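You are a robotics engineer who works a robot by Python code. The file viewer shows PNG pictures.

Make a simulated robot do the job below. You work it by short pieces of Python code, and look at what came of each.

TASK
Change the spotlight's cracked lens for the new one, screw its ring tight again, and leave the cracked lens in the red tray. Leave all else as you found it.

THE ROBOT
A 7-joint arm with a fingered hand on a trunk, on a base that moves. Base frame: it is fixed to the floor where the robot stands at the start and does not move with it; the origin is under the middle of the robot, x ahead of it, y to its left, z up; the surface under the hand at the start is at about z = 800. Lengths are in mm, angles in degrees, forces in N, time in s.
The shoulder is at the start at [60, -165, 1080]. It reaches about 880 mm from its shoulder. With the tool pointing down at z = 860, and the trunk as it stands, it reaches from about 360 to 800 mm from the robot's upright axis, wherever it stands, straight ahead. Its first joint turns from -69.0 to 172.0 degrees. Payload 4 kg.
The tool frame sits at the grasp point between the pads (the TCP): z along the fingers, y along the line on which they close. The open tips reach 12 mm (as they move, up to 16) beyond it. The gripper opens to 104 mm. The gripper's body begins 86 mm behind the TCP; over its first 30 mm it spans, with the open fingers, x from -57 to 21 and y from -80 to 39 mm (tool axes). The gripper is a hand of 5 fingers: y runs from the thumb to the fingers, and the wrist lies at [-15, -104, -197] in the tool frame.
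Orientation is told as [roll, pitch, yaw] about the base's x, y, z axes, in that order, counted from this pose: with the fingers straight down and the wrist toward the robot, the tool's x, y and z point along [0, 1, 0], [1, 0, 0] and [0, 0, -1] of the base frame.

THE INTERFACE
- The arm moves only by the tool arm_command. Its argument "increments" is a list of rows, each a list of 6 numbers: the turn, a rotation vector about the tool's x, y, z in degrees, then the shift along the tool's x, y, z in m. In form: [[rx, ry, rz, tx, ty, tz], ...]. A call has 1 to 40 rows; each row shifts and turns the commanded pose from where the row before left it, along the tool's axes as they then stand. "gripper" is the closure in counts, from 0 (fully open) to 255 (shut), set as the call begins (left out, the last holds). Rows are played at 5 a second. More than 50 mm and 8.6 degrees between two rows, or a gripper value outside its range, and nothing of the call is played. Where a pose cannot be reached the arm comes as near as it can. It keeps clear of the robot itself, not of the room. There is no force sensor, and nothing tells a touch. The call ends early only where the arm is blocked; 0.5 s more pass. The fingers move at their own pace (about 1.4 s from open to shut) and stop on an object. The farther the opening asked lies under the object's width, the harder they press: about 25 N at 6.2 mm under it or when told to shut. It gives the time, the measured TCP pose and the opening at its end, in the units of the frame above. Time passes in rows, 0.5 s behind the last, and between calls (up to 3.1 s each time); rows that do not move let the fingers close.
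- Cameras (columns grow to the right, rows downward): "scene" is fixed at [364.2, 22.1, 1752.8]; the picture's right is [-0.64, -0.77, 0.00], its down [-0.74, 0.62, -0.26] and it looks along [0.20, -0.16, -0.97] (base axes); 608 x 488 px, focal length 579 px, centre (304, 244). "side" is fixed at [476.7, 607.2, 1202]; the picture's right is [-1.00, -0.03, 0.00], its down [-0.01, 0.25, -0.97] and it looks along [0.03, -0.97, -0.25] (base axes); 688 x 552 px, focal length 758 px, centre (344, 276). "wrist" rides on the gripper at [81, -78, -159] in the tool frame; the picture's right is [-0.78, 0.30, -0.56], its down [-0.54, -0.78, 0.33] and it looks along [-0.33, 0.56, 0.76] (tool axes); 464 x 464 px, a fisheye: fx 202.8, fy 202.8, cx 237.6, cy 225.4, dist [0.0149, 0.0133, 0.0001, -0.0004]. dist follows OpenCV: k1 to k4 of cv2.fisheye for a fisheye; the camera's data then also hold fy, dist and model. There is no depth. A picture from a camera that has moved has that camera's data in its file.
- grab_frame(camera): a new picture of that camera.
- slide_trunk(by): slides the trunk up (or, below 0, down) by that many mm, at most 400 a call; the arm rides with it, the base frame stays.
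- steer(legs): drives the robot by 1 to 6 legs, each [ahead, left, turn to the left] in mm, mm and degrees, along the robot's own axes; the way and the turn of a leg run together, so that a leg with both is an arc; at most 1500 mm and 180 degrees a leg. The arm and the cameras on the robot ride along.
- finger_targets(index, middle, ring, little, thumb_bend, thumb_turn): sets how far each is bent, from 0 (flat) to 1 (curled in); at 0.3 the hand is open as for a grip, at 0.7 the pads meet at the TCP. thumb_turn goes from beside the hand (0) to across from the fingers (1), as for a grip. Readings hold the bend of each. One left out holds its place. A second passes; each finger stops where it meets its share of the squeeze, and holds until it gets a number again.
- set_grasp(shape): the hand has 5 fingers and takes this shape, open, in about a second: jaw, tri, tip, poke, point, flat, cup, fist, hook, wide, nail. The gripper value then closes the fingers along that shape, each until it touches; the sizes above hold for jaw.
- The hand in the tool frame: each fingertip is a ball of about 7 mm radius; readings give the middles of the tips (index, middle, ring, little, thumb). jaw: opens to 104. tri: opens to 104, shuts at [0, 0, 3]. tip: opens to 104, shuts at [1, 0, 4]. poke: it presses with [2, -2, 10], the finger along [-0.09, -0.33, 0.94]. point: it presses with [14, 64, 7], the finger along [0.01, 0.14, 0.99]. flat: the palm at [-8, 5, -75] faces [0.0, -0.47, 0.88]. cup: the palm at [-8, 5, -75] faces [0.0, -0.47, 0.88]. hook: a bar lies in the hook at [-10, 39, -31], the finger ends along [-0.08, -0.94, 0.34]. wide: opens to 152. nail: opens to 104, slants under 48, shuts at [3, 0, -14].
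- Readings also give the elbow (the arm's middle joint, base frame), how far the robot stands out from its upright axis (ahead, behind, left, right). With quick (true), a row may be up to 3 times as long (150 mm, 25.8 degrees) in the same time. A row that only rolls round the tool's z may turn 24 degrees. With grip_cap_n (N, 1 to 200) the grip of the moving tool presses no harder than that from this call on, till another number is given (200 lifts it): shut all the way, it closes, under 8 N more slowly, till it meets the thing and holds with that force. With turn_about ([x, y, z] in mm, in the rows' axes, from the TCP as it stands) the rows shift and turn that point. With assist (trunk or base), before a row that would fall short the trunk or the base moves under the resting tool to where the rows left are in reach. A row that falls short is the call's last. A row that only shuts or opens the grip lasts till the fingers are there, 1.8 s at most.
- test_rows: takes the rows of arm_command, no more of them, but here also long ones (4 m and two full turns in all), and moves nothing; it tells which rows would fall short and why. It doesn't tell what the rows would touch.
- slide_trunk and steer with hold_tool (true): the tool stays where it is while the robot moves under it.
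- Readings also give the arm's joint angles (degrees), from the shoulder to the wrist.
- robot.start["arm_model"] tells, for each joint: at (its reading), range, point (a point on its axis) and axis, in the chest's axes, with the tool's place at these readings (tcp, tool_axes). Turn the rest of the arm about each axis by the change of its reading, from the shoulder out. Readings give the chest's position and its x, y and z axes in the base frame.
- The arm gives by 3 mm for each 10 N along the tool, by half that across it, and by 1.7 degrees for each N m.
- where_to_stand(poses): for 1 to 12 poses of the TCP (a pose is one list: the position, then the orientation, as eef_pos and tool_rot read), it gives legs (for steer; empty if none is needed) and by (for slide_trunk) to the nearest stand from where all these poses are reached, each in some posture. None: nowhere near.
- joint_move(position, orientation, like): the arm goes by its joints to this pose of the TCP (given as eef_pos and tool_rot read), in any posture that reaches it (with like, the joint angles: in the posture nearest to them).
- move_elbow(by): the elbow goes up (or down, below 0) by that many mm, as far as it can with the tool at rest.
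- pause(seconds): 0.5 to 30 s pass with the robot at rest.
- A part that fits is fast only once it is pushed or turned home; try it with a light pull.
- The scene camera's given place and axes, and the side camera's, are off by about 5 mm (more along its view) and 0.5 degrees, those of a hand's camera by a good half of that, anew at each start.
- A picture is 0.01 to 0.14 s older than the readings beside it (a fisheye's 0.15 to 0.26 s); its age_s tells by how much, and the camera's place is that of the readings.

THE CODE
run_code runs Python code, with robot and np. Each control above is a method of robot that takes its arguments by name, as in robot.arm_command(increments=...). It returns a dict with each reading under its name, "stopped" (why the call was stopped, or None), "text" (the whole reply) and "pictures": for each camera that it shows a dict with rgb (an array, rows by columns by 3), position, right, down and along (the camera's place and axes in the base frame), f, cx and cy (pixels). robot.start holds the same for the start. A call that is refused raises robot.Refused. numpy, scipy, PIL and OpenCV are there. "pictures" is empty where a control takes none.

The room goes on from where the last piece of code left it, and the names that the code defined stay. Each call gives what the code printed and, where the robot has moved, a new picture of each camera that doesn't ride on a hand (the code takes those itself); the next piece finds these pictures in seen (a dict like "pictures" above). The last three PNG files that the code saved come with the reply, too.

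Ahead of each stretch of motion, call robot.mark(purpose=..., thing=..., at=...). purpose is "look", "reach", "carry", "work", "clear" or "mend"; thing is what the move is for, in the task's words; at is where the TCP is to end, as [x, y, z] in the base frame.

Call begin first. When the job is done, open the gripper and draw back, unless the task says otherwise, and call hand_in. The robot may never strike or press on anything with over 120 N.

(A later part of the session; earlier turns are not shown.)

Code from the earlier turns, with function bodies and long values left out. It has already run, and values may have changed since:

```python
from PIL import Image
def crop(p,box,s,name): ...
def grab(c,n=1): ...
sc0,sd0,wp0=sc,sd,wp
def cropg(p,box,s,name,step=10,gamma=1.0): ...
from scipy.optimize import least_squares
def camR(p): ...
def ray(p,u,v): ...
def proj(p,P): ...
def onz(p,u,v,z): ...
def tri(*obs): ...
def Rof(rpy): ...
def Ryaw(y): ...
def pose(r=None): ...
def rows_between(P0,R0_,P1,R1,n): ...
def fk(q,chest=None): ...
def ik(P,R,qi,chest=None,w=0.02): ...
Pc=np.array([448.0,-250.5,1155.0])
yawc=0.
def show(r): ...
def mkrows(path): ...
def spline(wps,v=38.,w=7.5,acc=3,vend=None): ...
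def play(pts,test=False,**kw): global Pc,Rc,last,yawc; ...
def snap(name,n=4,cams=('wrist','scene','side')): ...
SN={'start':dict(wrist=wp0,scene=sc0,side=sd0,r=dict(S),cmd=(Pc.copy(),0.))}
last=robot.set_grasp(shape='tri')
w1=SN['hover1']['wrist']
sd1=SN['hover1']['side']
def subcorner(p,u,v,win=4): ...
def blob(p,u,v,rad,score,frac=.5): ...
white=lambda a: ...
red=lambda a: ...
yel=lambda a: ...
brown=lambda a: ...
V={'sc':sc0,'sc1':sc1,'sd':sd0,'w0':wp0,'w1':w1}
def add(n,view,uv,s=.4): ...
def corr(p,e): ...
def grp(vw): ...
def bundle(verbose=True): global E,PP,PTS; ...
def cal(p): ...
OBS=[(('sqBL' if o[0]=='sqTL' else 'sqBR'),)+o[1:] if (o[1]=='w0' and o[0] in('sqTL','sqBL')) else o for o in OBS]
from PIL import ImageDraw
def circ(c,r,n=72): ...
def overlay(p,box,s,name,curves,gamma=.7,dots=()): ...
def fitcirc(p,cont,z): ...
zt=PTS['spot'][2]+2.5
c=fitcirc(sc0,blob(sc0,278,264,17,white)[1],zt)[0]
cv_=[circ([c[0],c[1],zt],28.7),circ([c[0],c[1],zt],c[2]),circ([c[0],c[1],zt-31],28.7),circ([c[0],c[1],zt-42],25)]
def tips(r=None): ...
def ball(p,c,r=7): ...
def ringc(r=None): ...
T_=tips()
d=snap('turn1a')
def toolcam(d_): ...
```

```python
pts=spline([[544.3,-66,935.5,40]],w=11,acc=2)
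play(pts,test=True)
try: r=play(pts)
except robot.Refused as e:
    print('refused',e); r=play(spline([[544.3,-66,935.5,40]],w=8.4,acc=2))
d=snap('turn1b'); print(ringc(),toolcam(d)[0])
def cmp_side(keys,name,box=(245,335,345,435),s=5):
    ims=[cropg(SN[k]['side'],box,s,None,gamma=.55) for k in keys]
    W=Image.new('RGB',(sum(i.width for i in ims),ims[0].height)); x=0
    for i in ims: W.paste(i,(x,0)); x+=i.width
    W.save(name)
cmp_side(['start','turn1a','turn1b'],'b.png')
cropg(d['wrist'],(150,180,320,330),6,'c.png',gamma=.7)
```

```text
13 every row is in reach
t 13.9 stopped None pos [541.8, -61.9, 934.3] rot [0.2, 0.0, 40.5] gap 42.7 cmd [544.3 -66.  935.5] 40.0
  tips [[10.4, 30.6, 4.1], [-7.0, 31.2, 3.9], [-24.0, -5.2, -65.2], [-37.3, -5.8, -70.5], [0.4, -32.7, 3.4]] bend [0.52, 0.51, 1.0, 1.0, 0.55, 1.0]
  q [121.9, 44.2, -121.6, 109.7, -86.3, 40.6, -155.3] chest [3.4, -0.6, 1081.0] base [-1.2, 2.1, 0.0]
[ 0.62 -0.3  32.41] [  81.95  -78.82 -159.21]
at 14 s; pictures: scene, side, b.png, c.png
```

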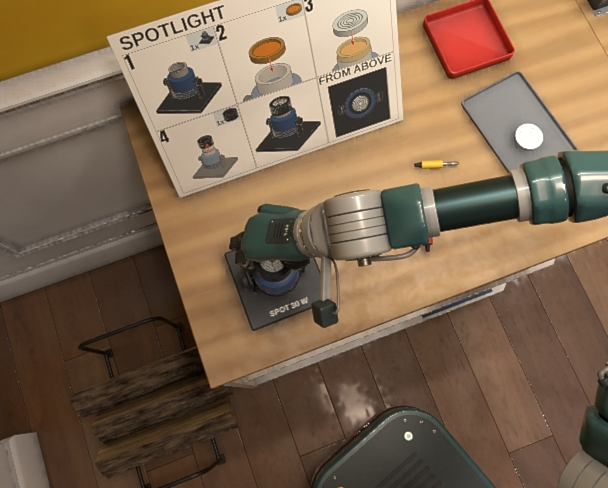

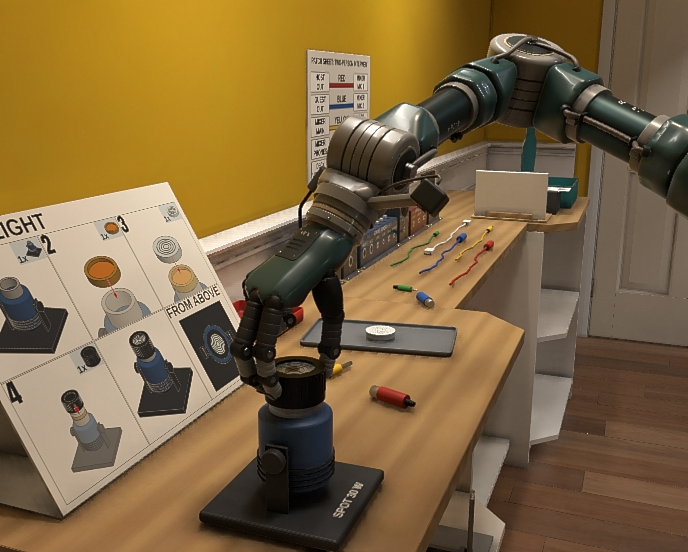

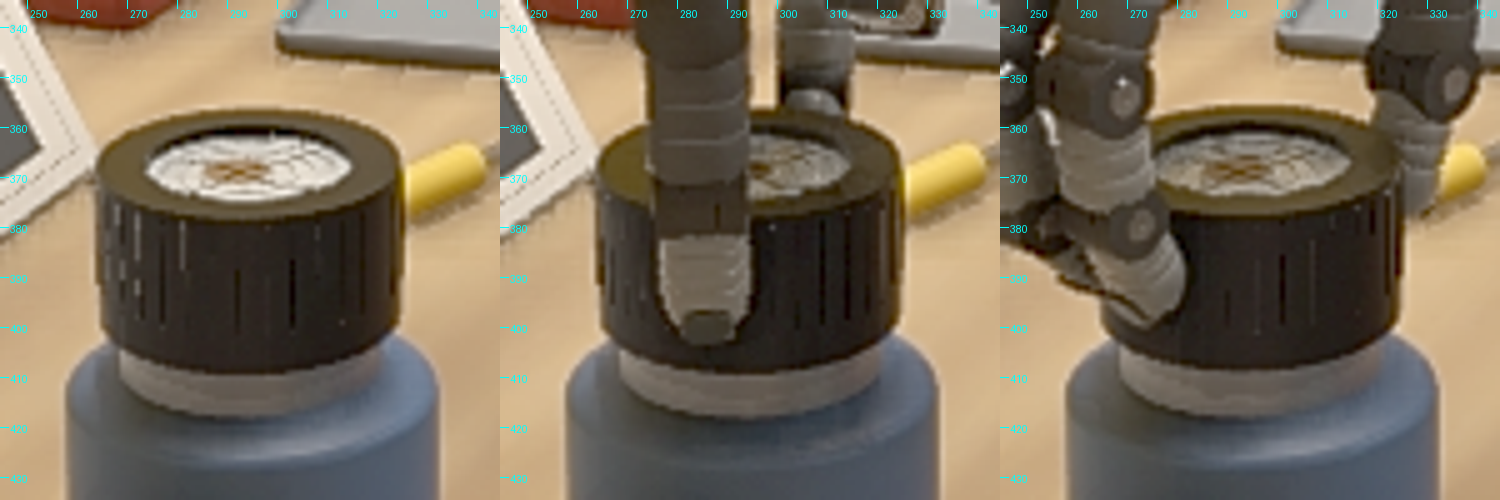

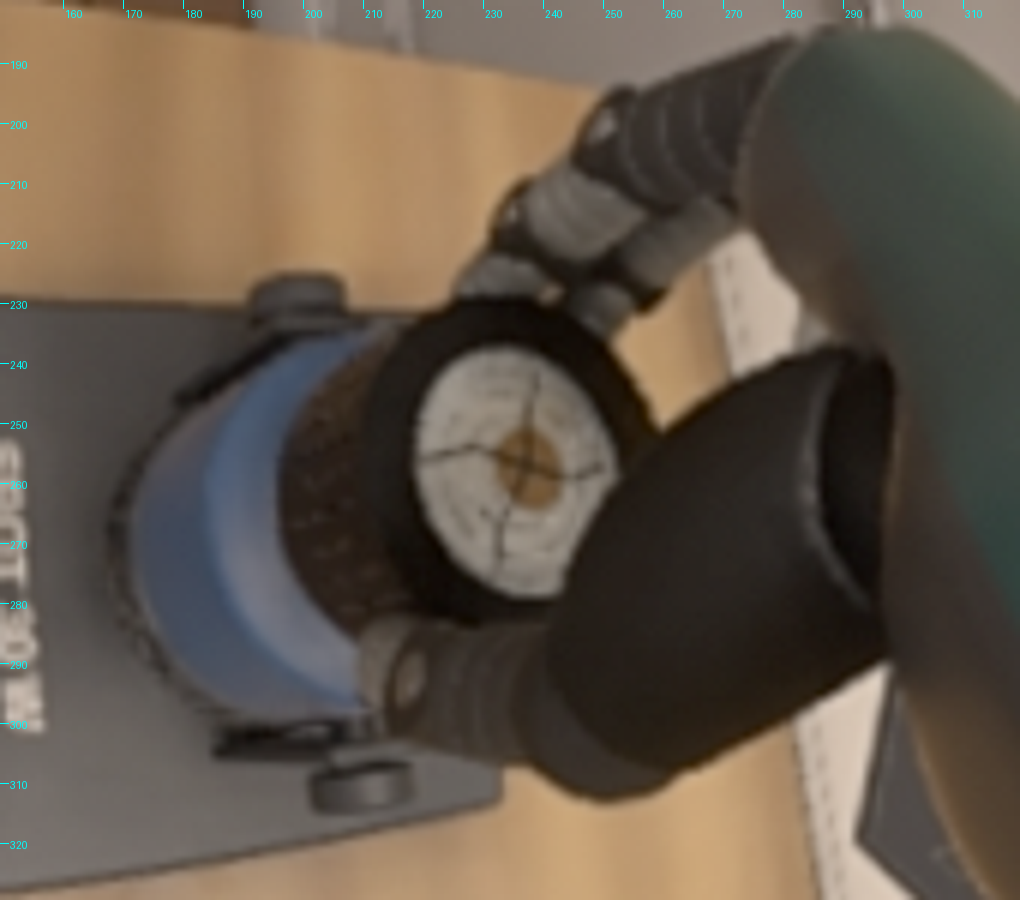

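```python
def edge_y(p,x0,x1,y0,y1):
    g=p['rgb'].astype(float).mean(2)[y0:y1,x0:x1].mean(1)
    g=g**.6; dg=np.abs(np.diff(g)); i=np.argmax(dg); sl=slice(max(0,i-1),i+2)
    return y0+.5+(np.arange(len(dg))[sl]*dg[sl]).sum()/dg[sl].sum()
def ringz(p): return edge_y(p,290,298,396,413), edge_y(p,288,300,348,359)
for k in SN: print(k,np.round(ringz(SN[k]['side']),2))
CX=np.array([544.6,-66.3])
def stroke(y0,y1,z0,z1,name,wb=16,wf=13):
    play([np.r_[Pc,yawc]]+list(spline([[*CX,z0,y0]],w=wb,acc=2)),gripper=70)
    snap(name+'o',2)
    play([np.r_[Pc,yawc]]+list(spline([[*CX,z1,y1]],w=wf,acc=2)),gripper=255)
    d=snap(name); print(name,'ringc',ringc(),'edge',np.round(ringz(d['side']),2)); return d
play(list(spline([[*CX,933.5,-150]],w=16,acc=2)),test=True)
d=stroke(-150,45,933.5,937,'turn2')
cmp_side(['start','turn2o','turn2'],'b.png')
cropg(d['wrist'],(150,180,320,330),6,'c.png',gamma=.7)
```

```text
start [409.48 356.23]
hover1 [409.5  356.25]
down1 [409.5  356.26]
grip1 [409.5 356.3]
turn1a [409.53 356.04]
turn1b [408.7  355.65]
13 every row is in reach
t 18.2 stopped None pos [542.7, -64.0, 933.1] rot [-0.1, -0.1, -150.3] gap 76.8 cmd [544.6 -66.3 933.5] -150.0
  tips [[8.8, 45.0, 4.1], [-9.4, 44.8, 3.8], [-25.2, -7.1, -54.9], [-37.1, -8.0, -62.2], [-0.5, -45.1, 2.7]] bend [0.41, 0.41, 0.95, 0.96, 0.4, 0.99]
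  q [112.0, 8.0, -123.9, 61.1, -47.3, 112.5, 13.1] chest [3.5, -1.9, 1079.4] base [-1.2, 2.1, 0.0]
t 22.8 stopped None pos [540.9, -61.2, 935.4] rot [-0.2, -0.3, 45.4] gap 43.6 cmd [544.6 -66.3 937. ] 45.0
  tips [[9.2, 30.1, 4.4], [-8.0, 31.7, 4.5], [-25.1, -4.7, -65.5], [-37.8, -5.7, -70.7], [0.2, -32.5, 3.1]] bend [0.52, 0.51, 1.0, 1.0, 0.55, 1.0]
  q [118.6, 46.0, -117.3, 108.7, -83.5, 42.1, -163.9] chest [3.4, -1.7, 1079.1] base [-1.3, 2.1, 0.0]
turn2 ringc [-2.29 -0.19 32.4 ] edge [408.11 354.63]
at 23 s; pictures: scene, side, b.png, c.png
```

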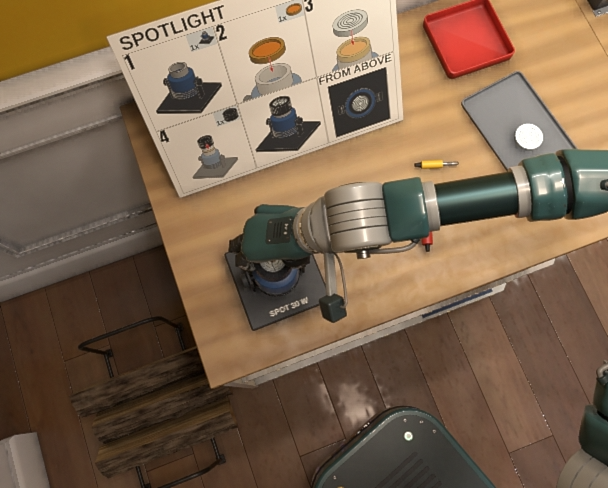

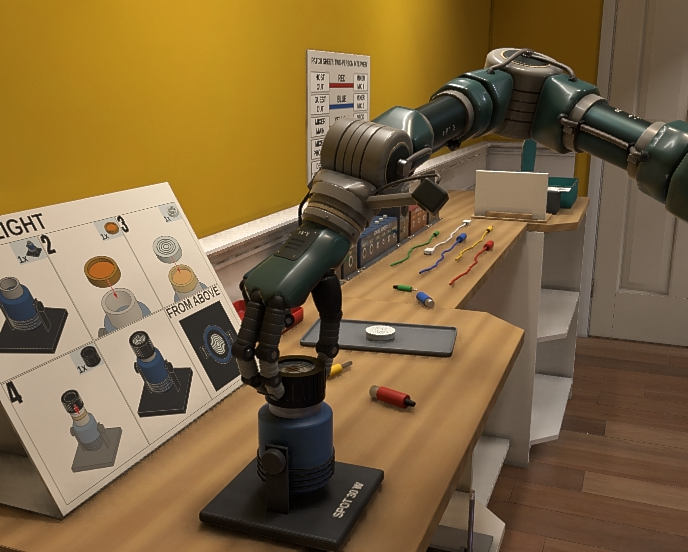

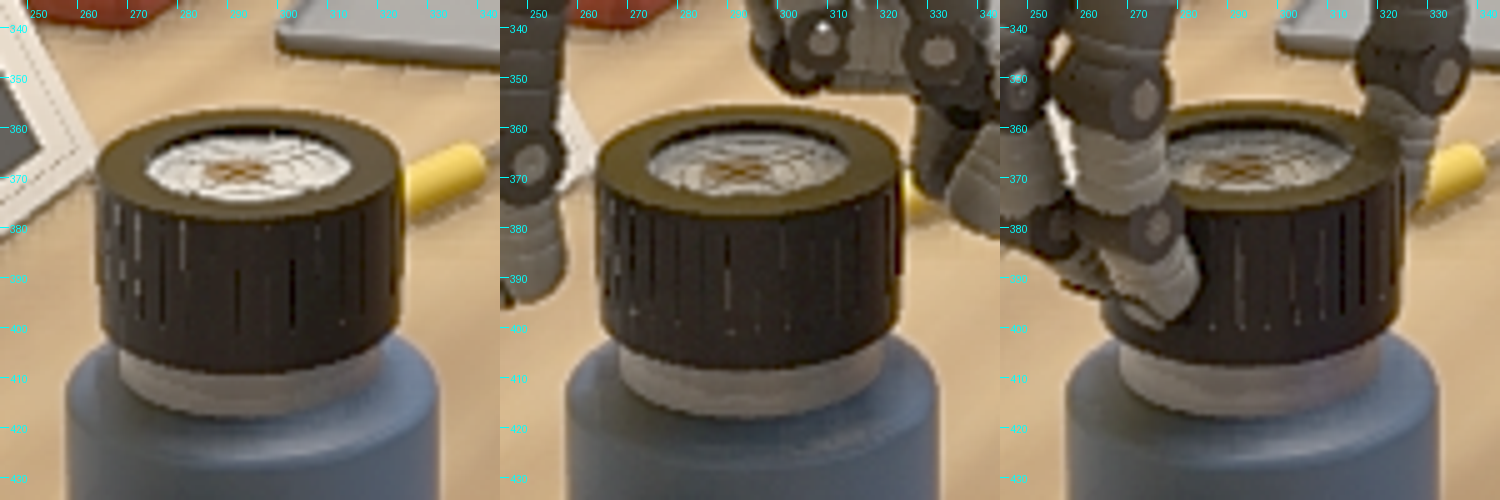

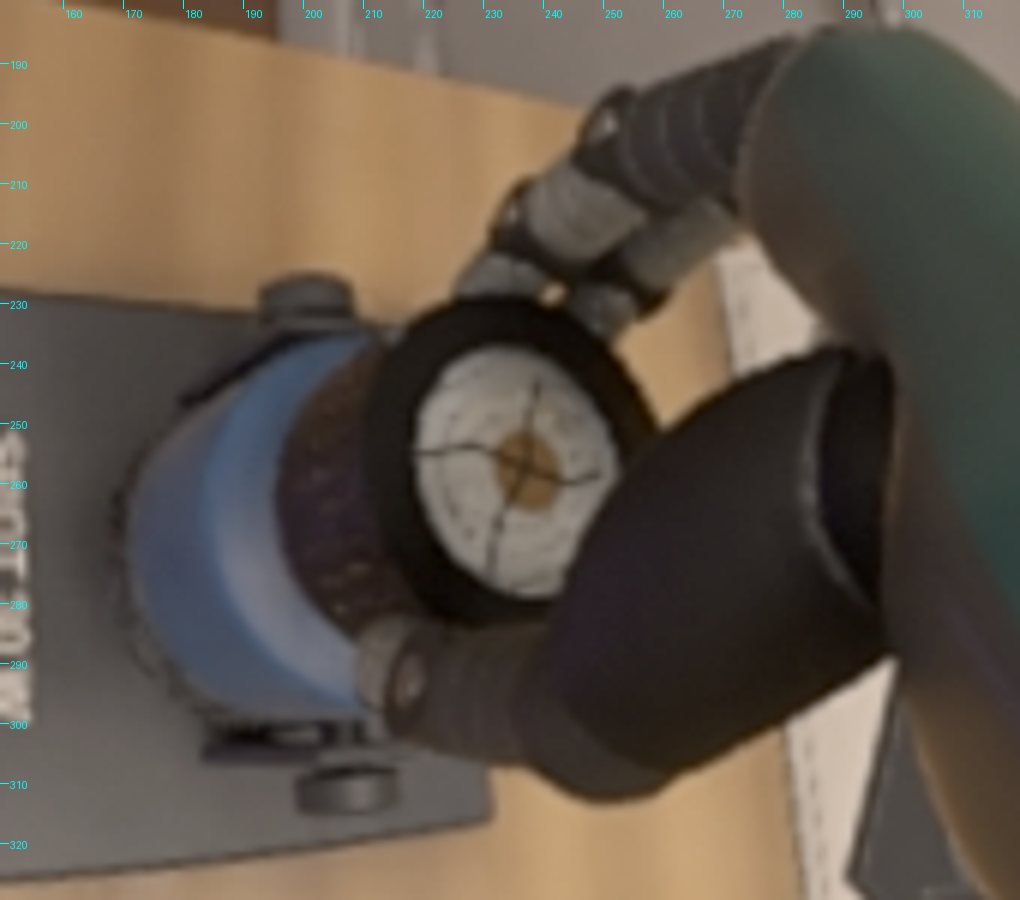

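```python
d=stroke(-150,45,934.3,938.3,'turn3')
cmp_side(['start','turn2','turn3'],'b.png')
cropg(d['wrist'],(150,180,320,330),6,'c.png',gamma=.7)
```

```text
t 27.2 stopped None pos [543.5, -64.6, 934.4] rot [-0.2, -0.2, -150.0] gap 76.4 cmd [544.6 -66.3 934.3] -150.0
  tips [[7.9, 45.4, 3.6], [-9.3, 44.3, 3.8], [-25.3, -7.2, -55.9], [-36.4, -7.6, -62.2], [0.1, -45.8, 3.2]] bend [0.4, 0.41, 0.95, 0.96, 0.41, 0.99]
  q [113.0, 7.3, -125.9, 60.6, -45.8, 112.1, 11.6] chest [3.1, -1.8, 1079.1] base [-1.2, 2.1, 0.0]
t 31.8 stopped None pos [540.4, -62.6, 936.1] rot [-0.2, 0.0, 45.2] gap 43.6 cmd [544.6 -66.3 938.3] 45.0
  tips [[9.5, 32.2, 3.9], [-9.1, 32.4, 4.1], [-25.0, -5.4, -66.1], [-37.6, -6.4, -70.0], [0.3, -32.9, 3.4]] bend [0.51, 0.51, 1.0, 1.0, 0.55, 1.0]
  q [118.9, 45.6, -117.6, 108.6, -83.3, 42.3, -163.6] chest [4.5, -1.8, 1080.5] base [-1.2, 2.1, 0.0]
turn3 ringc [-0.14  0.36 33.27] edge [407.29 353.87]
at 32 s; pictures: scene, side, b.png, c.png
```

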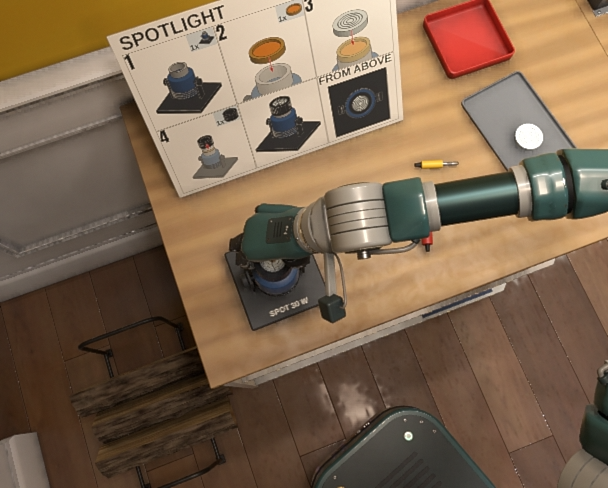

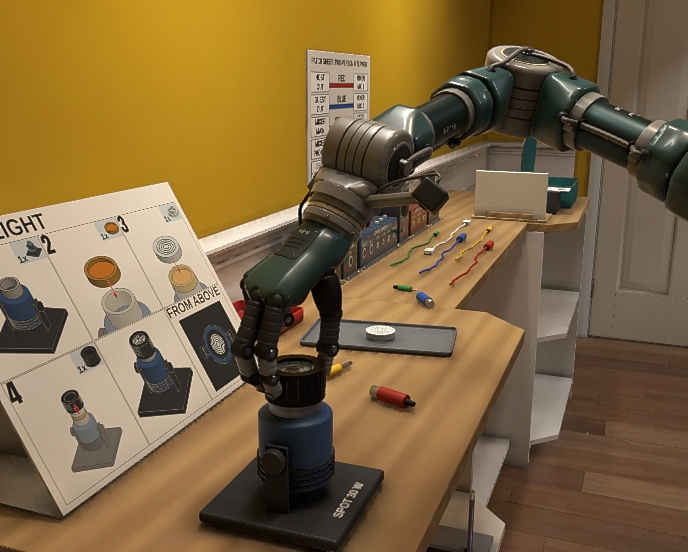

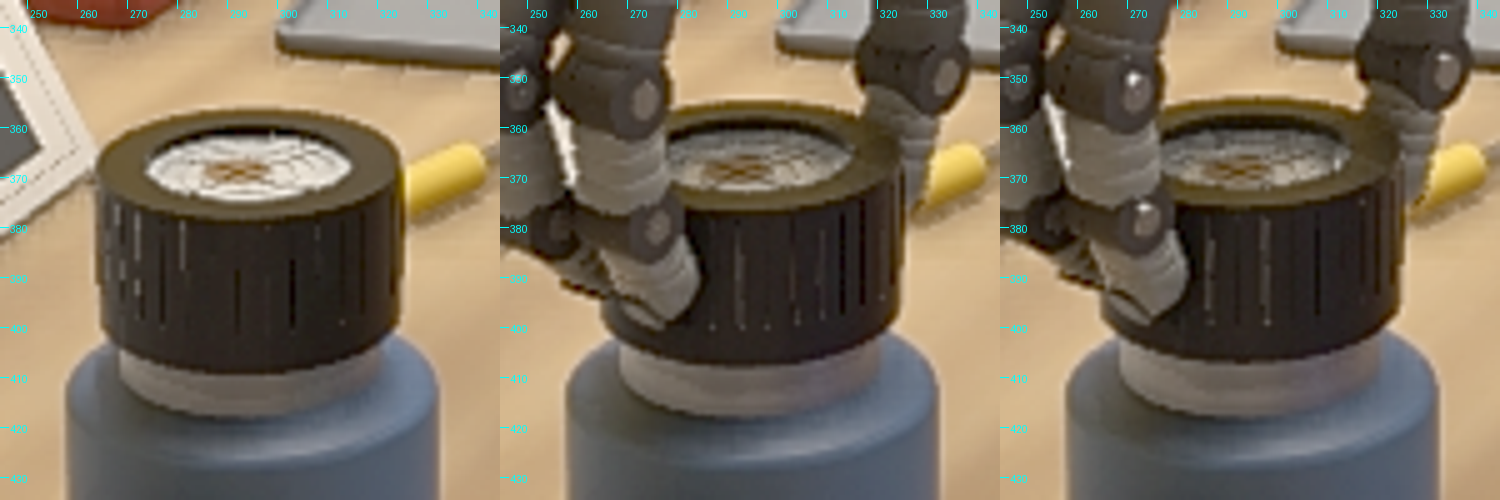

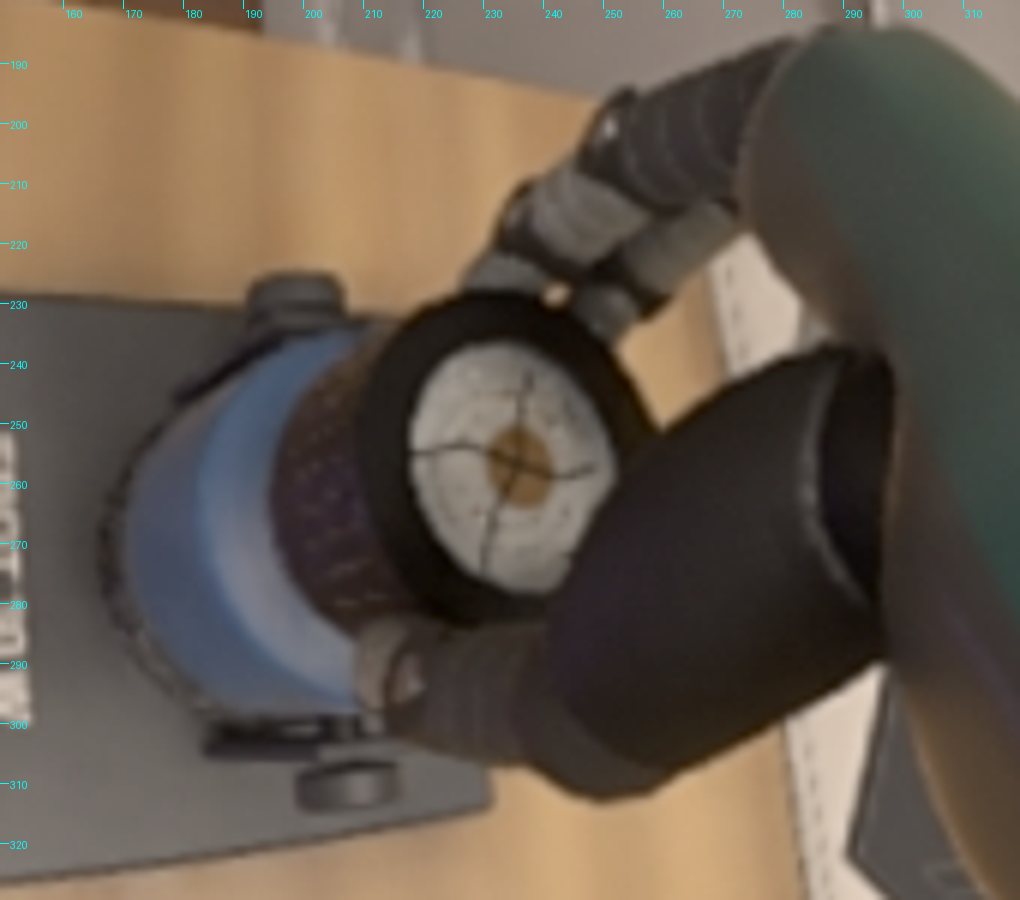

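```python
r=play([np.r_[Pc,yawc]],gripper=70); snap('open3',3)
def stroke(y0,y1,z0,z1,name,wb=16,wf=13,opened=False,xy1=None):
    play(([] if opened else [np.r_[Pc,yawc]])+list(spline([[*CX,z0,y0]],w=wb,acc=2)),gripper=70)
    snap(name+'o',2)
    play([np.r_[Pc,yawc]]+list(spline([[*(CX if xy1 is None else xy1),z1,y1]],w=wf,acc=2)),gripper=255)
    d=snap(name); print(name,'ringc',ringc(),'edge',np.round(ringz(d['side']),2)); return d
for k in ('turn3','open3'):
    w_=SN[k]['wrist']; print(k,w_['position'],w_['along'],blob(w_,235.5,257,9,brown)[0], SN[k]['r']['eef_pos'])
print(ringz(SN['open3']['side']))
cmp_side(['turn3','open3'],'a.png')
```

```text
t 33.5 stopped None pos [541.9, -64.2, 937.6] rot [0.1, 0.0, 44.8] gap 76.6 cmd [544.6 -66.3 938.3] 45.0
  tips [[7.8, 45.2, 4.5], [-8.6, 44.9, 4.1], [-24.7, -6.6, -57.1], [-37.0, -8.1, -62.7], [0.4, -46.0, 3.2]] bend [0.41, 0.41, 0.96, 0.97, 0.41, 0.99]
  q [119.0, 45.7, -117.4, 108.1, -82.8, 42.6, -163.7] chest [2.2, -3.1, 1081.0] base [-1.2, 2.1, 0.0]
turn3 [ 428.6  -60.1 1094.4] [ 0.63  0.16 -0.76] [236.27 257.36] [540.4, -62.6, 936.1]
open3 [ 430.3  -62.  1098. ] [ 0.63  0.15 -0.76] [233.84 256.34] [541.9, -64.2, 937.6]
(np.float64(407.2896041864037), np.float64(353.8713462972513))
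at 34 s; pictures: scene, side, a.png
```

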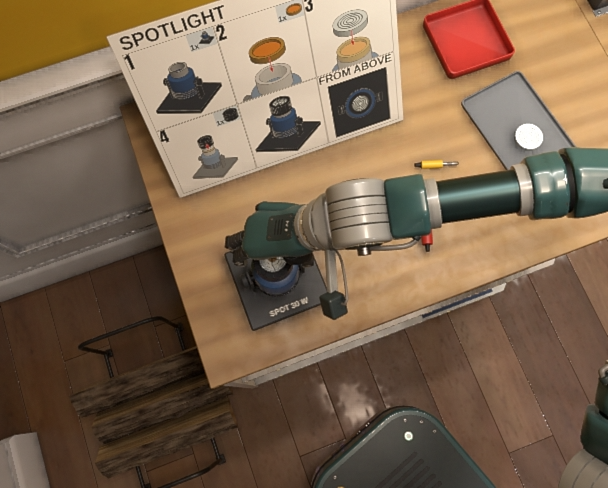

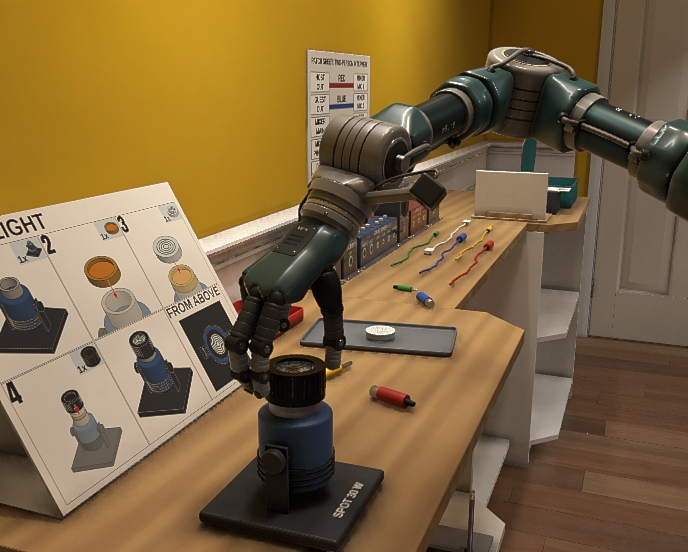

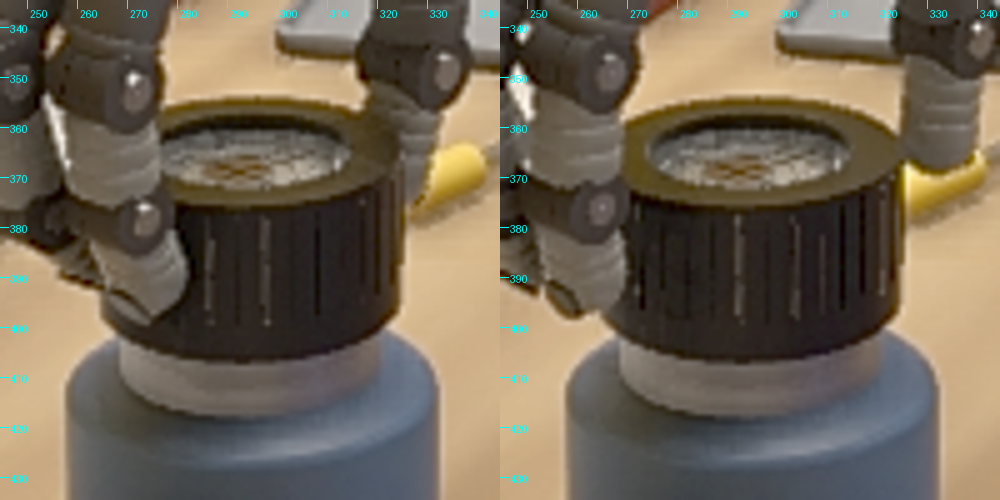

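```python
CX=np.array([544.1,-65.45])
d=stroke(-150,45,935,939.2,'turn4',opened=True)
cmp_side(['start','turn3','turn4'],'b.png')
cropg(d['wrist'],(150,180,320,330),6,'c.png',gamma=.7)
```

```text
t 36.8 stopped None pos [541.1, -64.0, 936.0] rot [0.0, -0.2, -150.3] gap 76.4 cmd [544.1 -65.4 935. ] -150.0
  tips [[7.8, 45.2, 4.5], [-8.6, 44.9, 4.1], [-24.1, -7.5, -54.6], [-36.5, -7.3, -61.8], [0.4, -46.0, 3.2]] bend [0.41, 0.41, 0.95, 0.96, 0.41, 0.99]
  q [113.6, 6.9, -127.3, 61.0, -44.5, 111.3, 11.6] chest [3.8, -1.5, 1080.6] base [-1.2, 2.1, 0.0]
t 41.6 stopped None pos [543.2, -63.1, 936.5] rot [-0.2, 0.0, 45.3] gap 42.9 cmd [544.1 -65.4 939.2] 45.0
  tips [[9.4, 31.7, 3.5], [-9.1, 32.2, 3.2], [-25.0, -4.9, -64.8], [-37.0, -4.9, -70.6], [-1.0, -33.0, 2.9]] bend [0.51, 0.51, 1.0, 1.0, 0.55, 1.0]
  q [119.8, 45.4, -118.5, 108.4, -82.5, 41.9, -163.9] chest [3.5, -3.4, 1080.2] base [-1.2, 2.1, 0.0]
turn4 ringc [-0.71  0.14 33.14] edge [406.53 353.13]
at 42 s; pictures: scene, side, b.png, c.png
```

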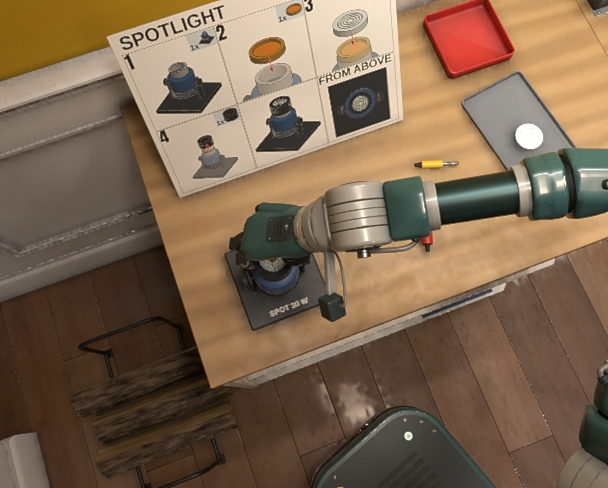

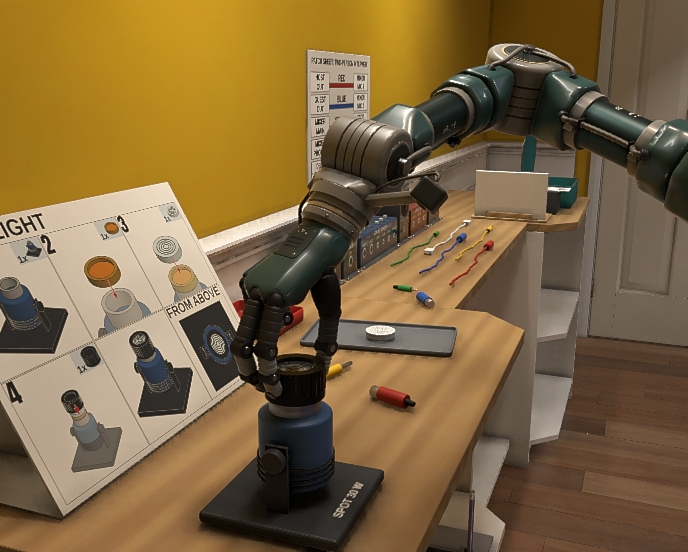

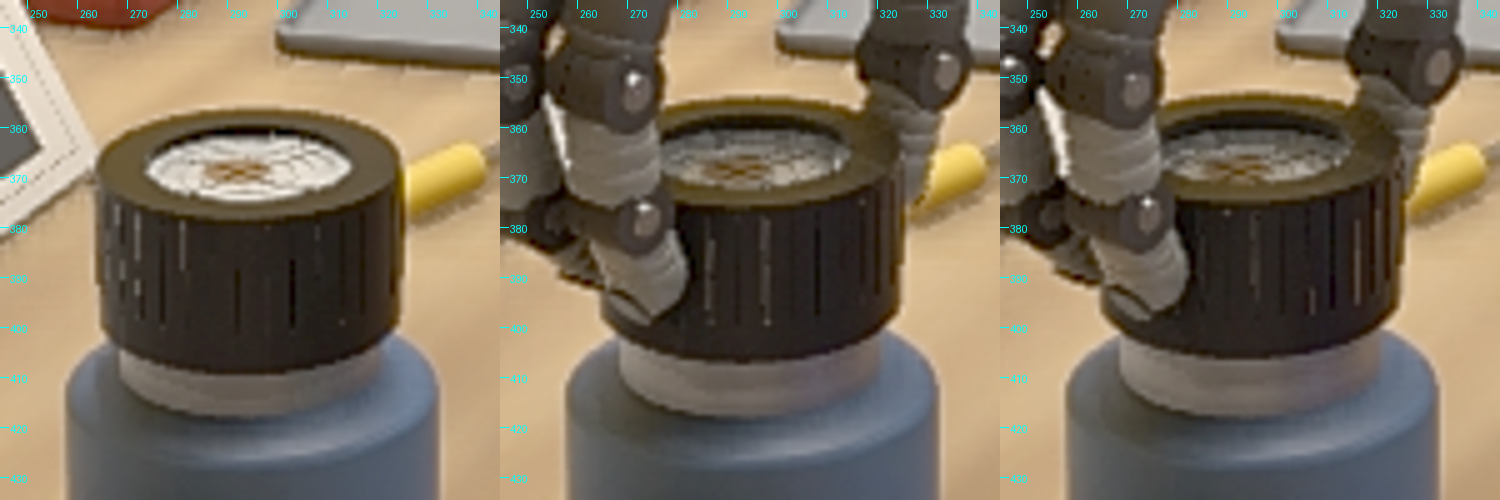

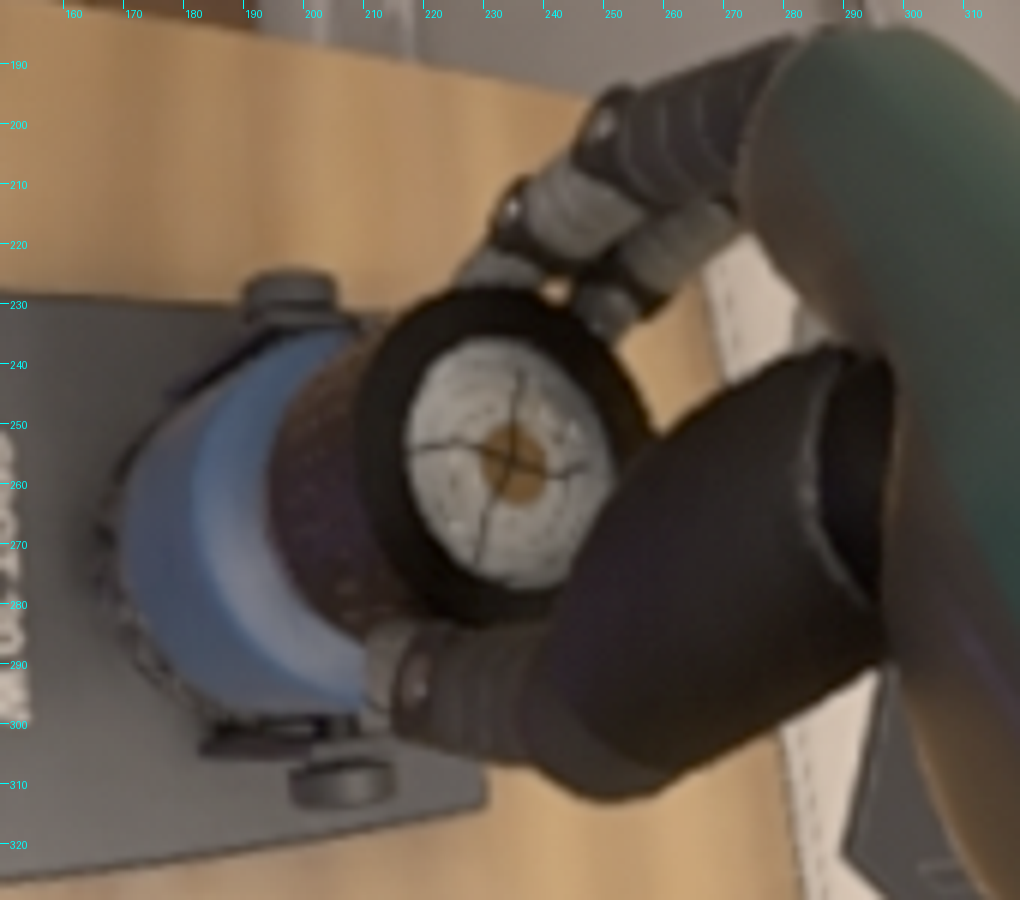

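```python
r=play([np.r_[Pc,yawc]],gripper=70); snap('open4',3)
for k in ('turn4','open4'):
    w_=SN[k]['wrist']; print(k,w_['position'],w_['along'],blob(w_,235,257,9,brown)[0], SN[k]['r']['eef_pos'],ringz(SN[k]['side']))
d=stroke(-150,45,935.8,940,'turn5',opened=True)
cmp_side(['start','turn4','turn5'],'b.png')
cropg(d['wrist'],(150,180,320,330),6,'c.png',gamma=.7)
```

```text
t 43.3 stopped None pos [543.2, -64.0, 940.1] rot [-0.1, -0.1, 45.3] gap 76.1 cmd [544.1 -65.4 939.2] 45.0
  tips [[8.9, 45.0, 3.5], [-9.4, 45.0, 3.8], [-24.6, -6.7, -55.5], [-37.0, -7.3, -63.2], [-0.2, -46.5, 2.9]] bend [0.41, 0.41, 0.96, 0.97, 0.41, 0.99]
  q [119.8, 45.4, -118.2, 108.1, -81.8, 42.2, -164.5] chest [3.1, -3.1, 1078.8] base [-1.2, 2.1, 0.0]
turn4 [ 429.4  -61.  1097. ] [ 0.63  0.16 -0.76] [235.2  256.92] [543.2, -63.1, 936.5] (np.float64(406.5300449051969), np.float64(353.13214629217964))
open4 [ 429.7  -62.1 1099.6] [ 0.63  0.16 -0.76] [233.39 257.32] [543.2, -64.0, 940.1] (np.float64(406.5284777450935), np.float64(353.1508694436111))
t 46.6 stopped None pos [542.1, -63.3, 935.3] rot [-0.1, -0.1, -150.3] gap 76.1 cmd [544.1 -65.4 935.8] -150.0
  tips [[8.9, 45.0, 3.5], [-9.4, 45.0, 3.8], [-24.6, -6.7, -55.5], [-37.2, -8.2, -61.5], [-0.2, -46.5, 2.9]] bend [0.41, 0.41, 0.95, 0.96, 0.41, 0.99]
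  q [111.9, 8.0, -123.6, 60.8, -47.4, 112.9, 13.1] chest [3.5, -0.9, 1081.3] base [-1.2, 2.1, 0.0]
t 51.3 stopped None pos [542.3, -61.3, 937.0] rot [-0.1, -0.1, 45.1] gap 43.5 cmd [544.1 -65.4 940. ] 45.0
  tips [[8.4, 31.3, 3.2], [-7.7, 32.5, 4.2], [-24.7, -3.7, -65.7], [-37.3, -5.1, -70.6], [-1.3, -33.4, 2.7]] bend [0.51, 0.51, 1.0, 1.0, 0.56, 1.0]
  q [119.0, 45.8, -117.4, 108.6, -83.1, 42.5, -163.5] chest [3.1, -0.9, 1079.9] base [-1.2, 2.1, 0.0]
turn5 ringc [-2.04 -0.21 33.2 ] edge [405.46 352.58]
at 51 s; pictures: scene, side, b.png, c.png
```

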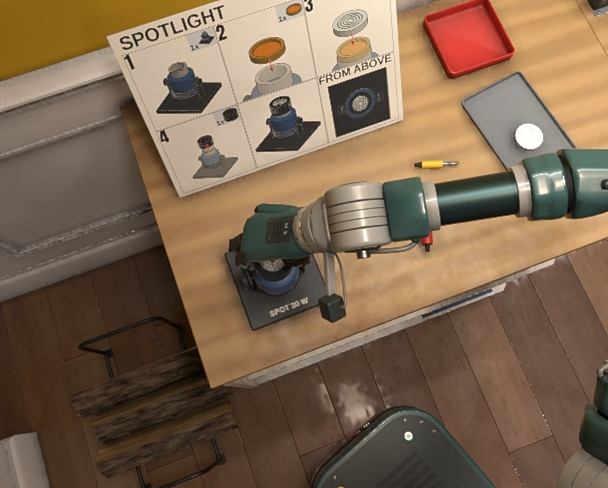

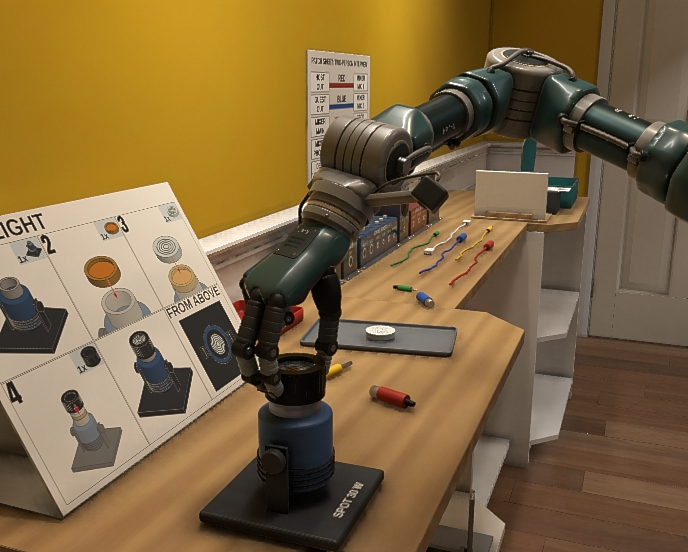

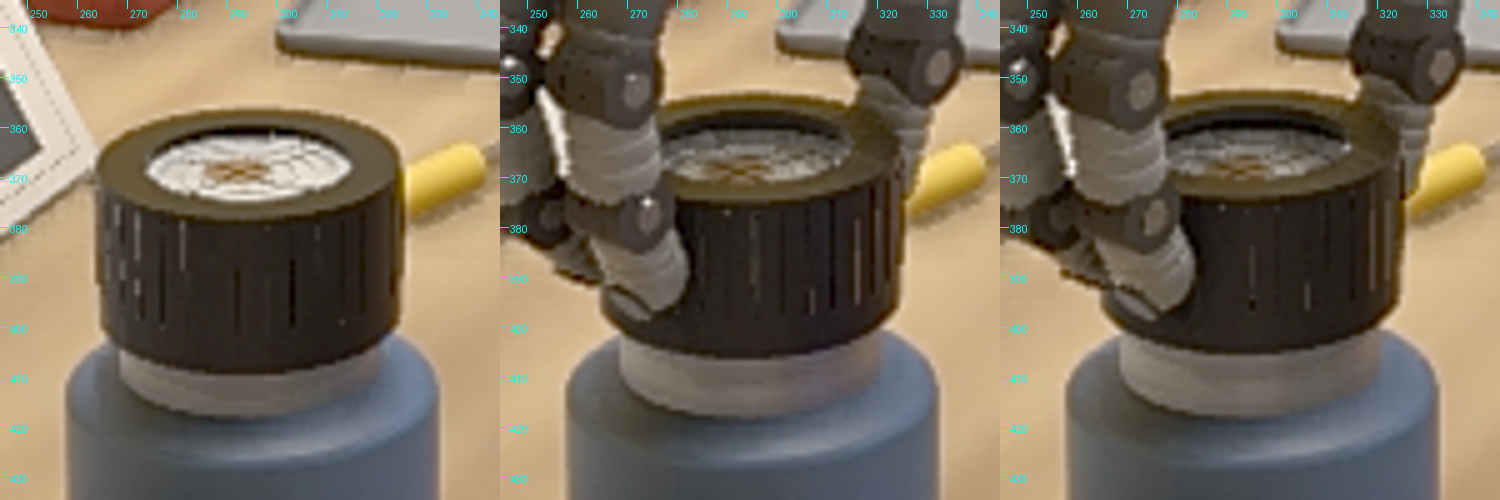

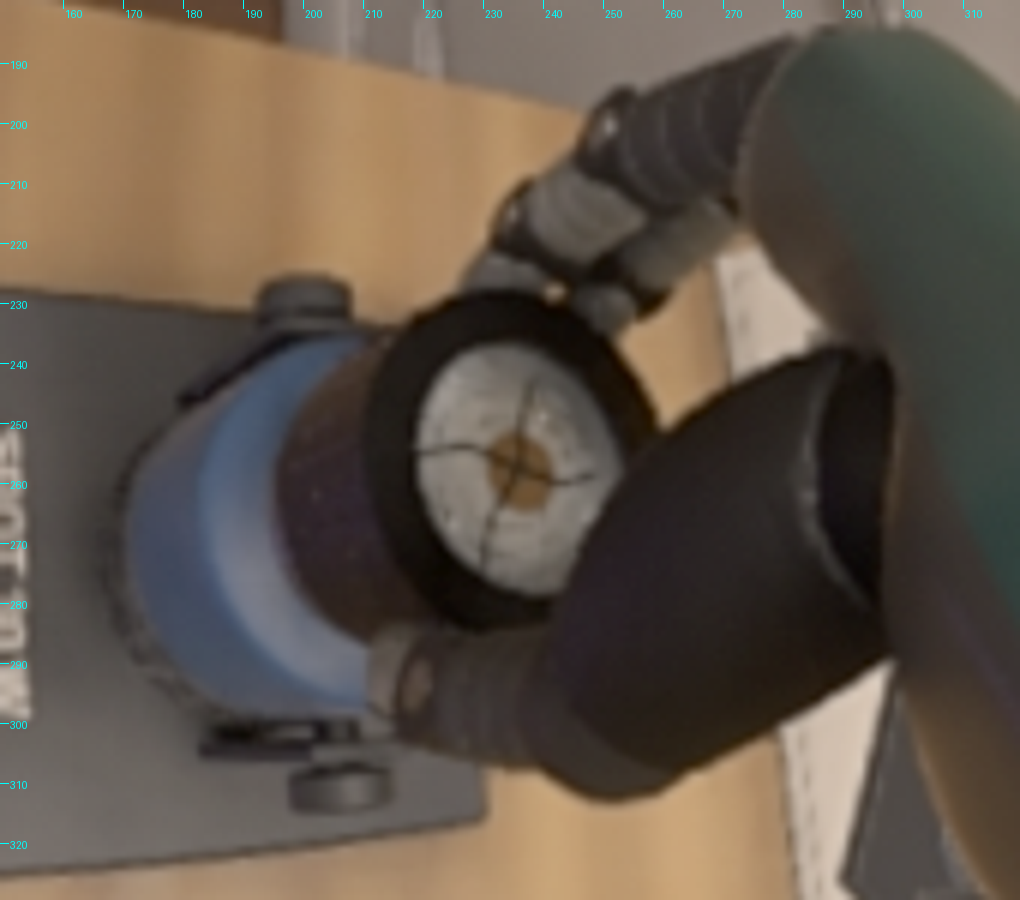

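```python
d=stroke(-150,45,936.6,940.8,'turn6',xy1=[543.9,-65.0])
cmp_side(['start','turn5','turn6'],'b.png')
cropg(d['wrist'],(150,180,320,330),6,'c.png',gamma=.7)
```

```text
t 55.7 stopped None pos [541.4, -63.3, 935.9] rot [0.0, -0.2, -150.0] gap 75.8 cmd [544.1 -65.4 936.6] -150.0
  tips [[8.2, 45.1, 3.3], [-8.3, 44.7, 4.4], [-24.6, -6.9, -55.5], [-35.5, -9.1, -62.2], [0.2, -46.2, 2.4]] bend [0.41, 0.41, 0.95, 0.96, 0.4, 0.99]
  q [112.7, 7.6, -124.7, 60.9, -46.4, 112.6, 12.6] chest [2.4, -1.8, 1078.2] base [-1.2, 2.1, 0.0]
t 60.3 stopped None pos [543.3, -62.9, 941.2] rot [0.0, -0.3, 45.2] gap 43.8 cmd [543.9 -65.  940.8] 45.0
  tips [[9.1, 31.1, 3.5], [-9.2, 30.7, 3.9], [-25.5, -3.5, -65.8], [-38.1, -5.0, -70.3], [-0.7, -34.0, 2.7]] bend [0.52, 0.52, 1.0, 1.0, 0.55, 1.0]
  q [119.1, 45.7, -117.1, 108.0, -82.1, 42.8, -164.5] chest [3.6, -2.0, 1079.3] base [-1.2, 2.2, 0.0]
turn6 ringc [ 0.65 -0.91 33.11] edge [401.47 348.62]
at 60 s; pictures: scene, side, b.png, c.png
```

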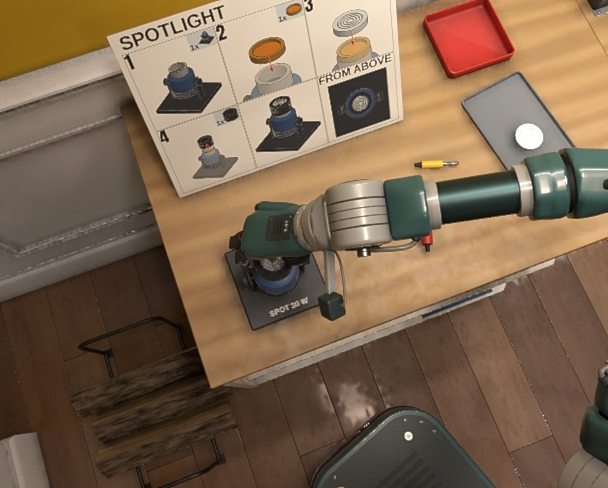

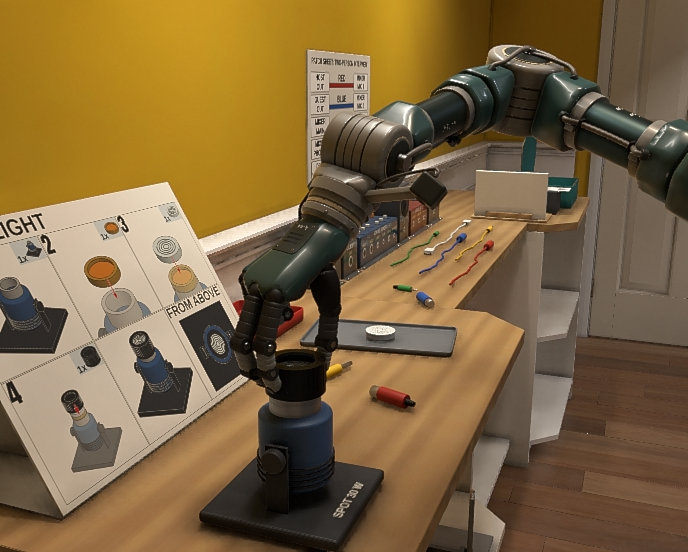

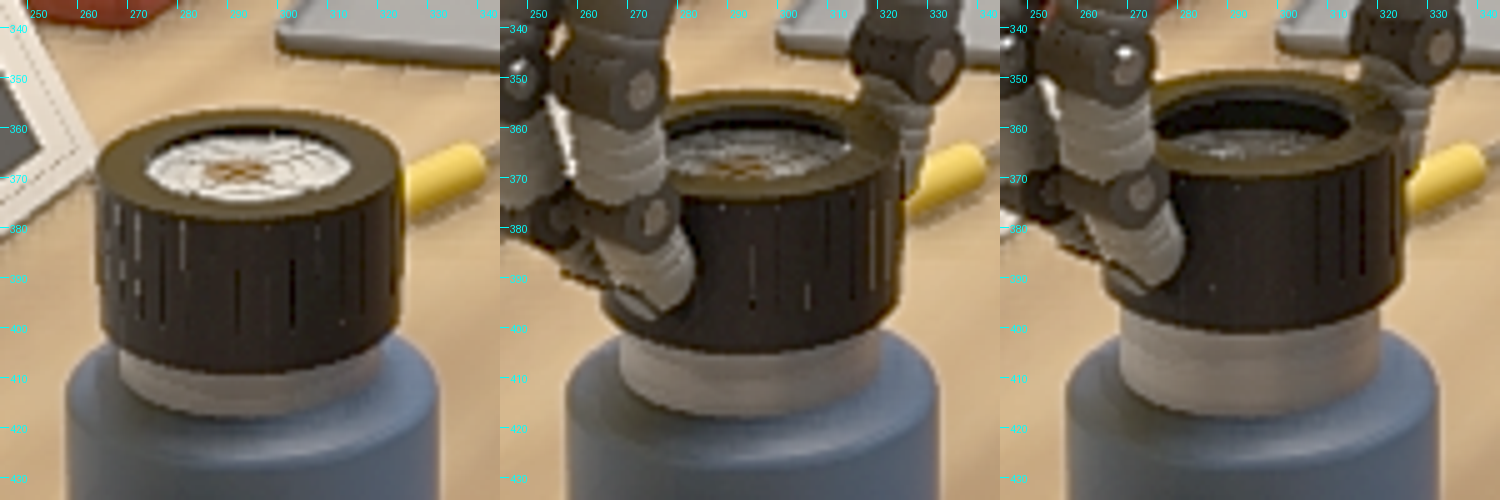

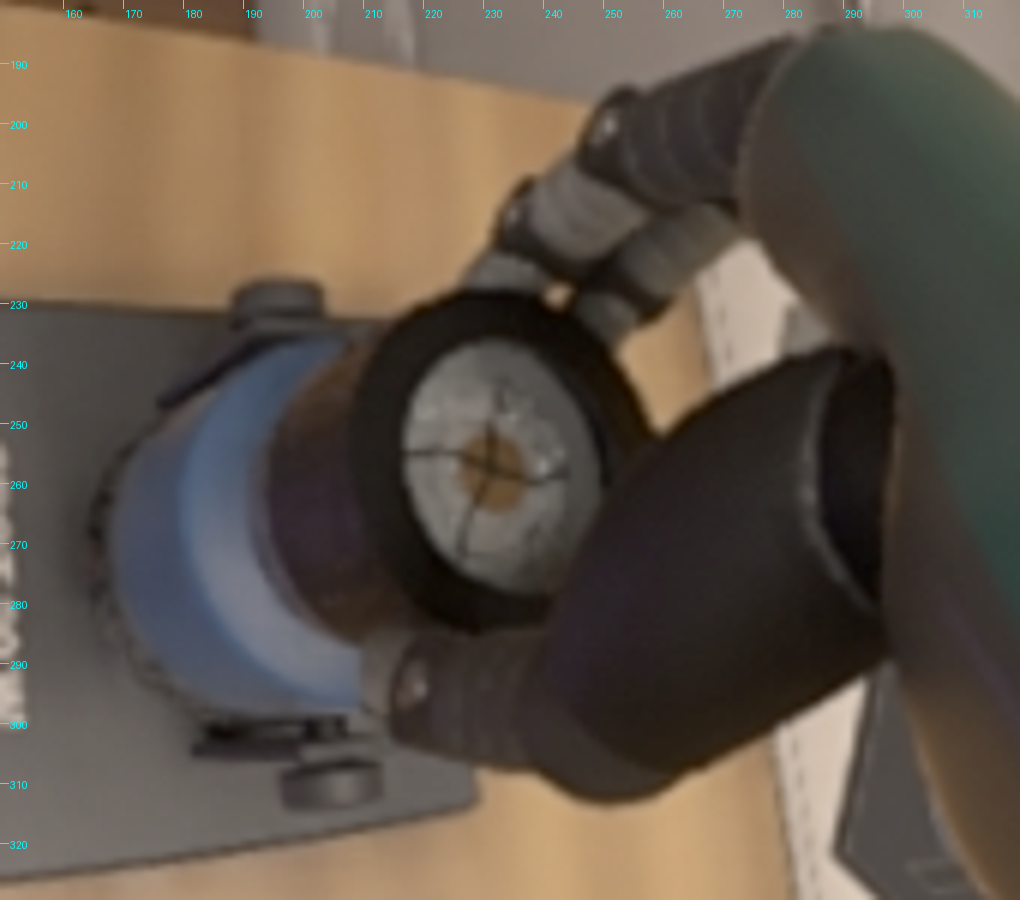

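```python
robot.mark(purpose='carry',thing="the spotlight's ring, off and onto the desk",at=[475,-215,823])
r=play(spline([[544.2,-65.0,978,45]],v=6,acc=2))
d=snap('lift1',6)
cropg(d['side'],(235,300,355,435),8,'b.png',gamma=.6)
cropg(d['wrist'],(150,200,290,330),7,'c.png',gamma=.7)
```

```text
t 62.2 stopped None pos [540.7, -64.9, 978.5] rot [0.1, 0.0, 44.9] gap 43.8 cmd [544.2 -65.  978. ] 45.0
  tips [[9.1, 31.1, 3.5], [-9.2, 30.7, 3.9], [-25.5, -3.5, -65.8], [-38.1, -5.0, -70.3], [0.4, -35.2, 3.0]] bend [0.52, 0.52, 1.0, 1.0, 0.55, 1.0]
  q [122.6, 45.5, -115.3, 106.5, -76.9, 46.8, -166.6] chest [3.7, -3.3, 1081.1] base [-1.2, 2.1, 0.0]
at 62 s; pictures: scene, side, b.png, c.png
```

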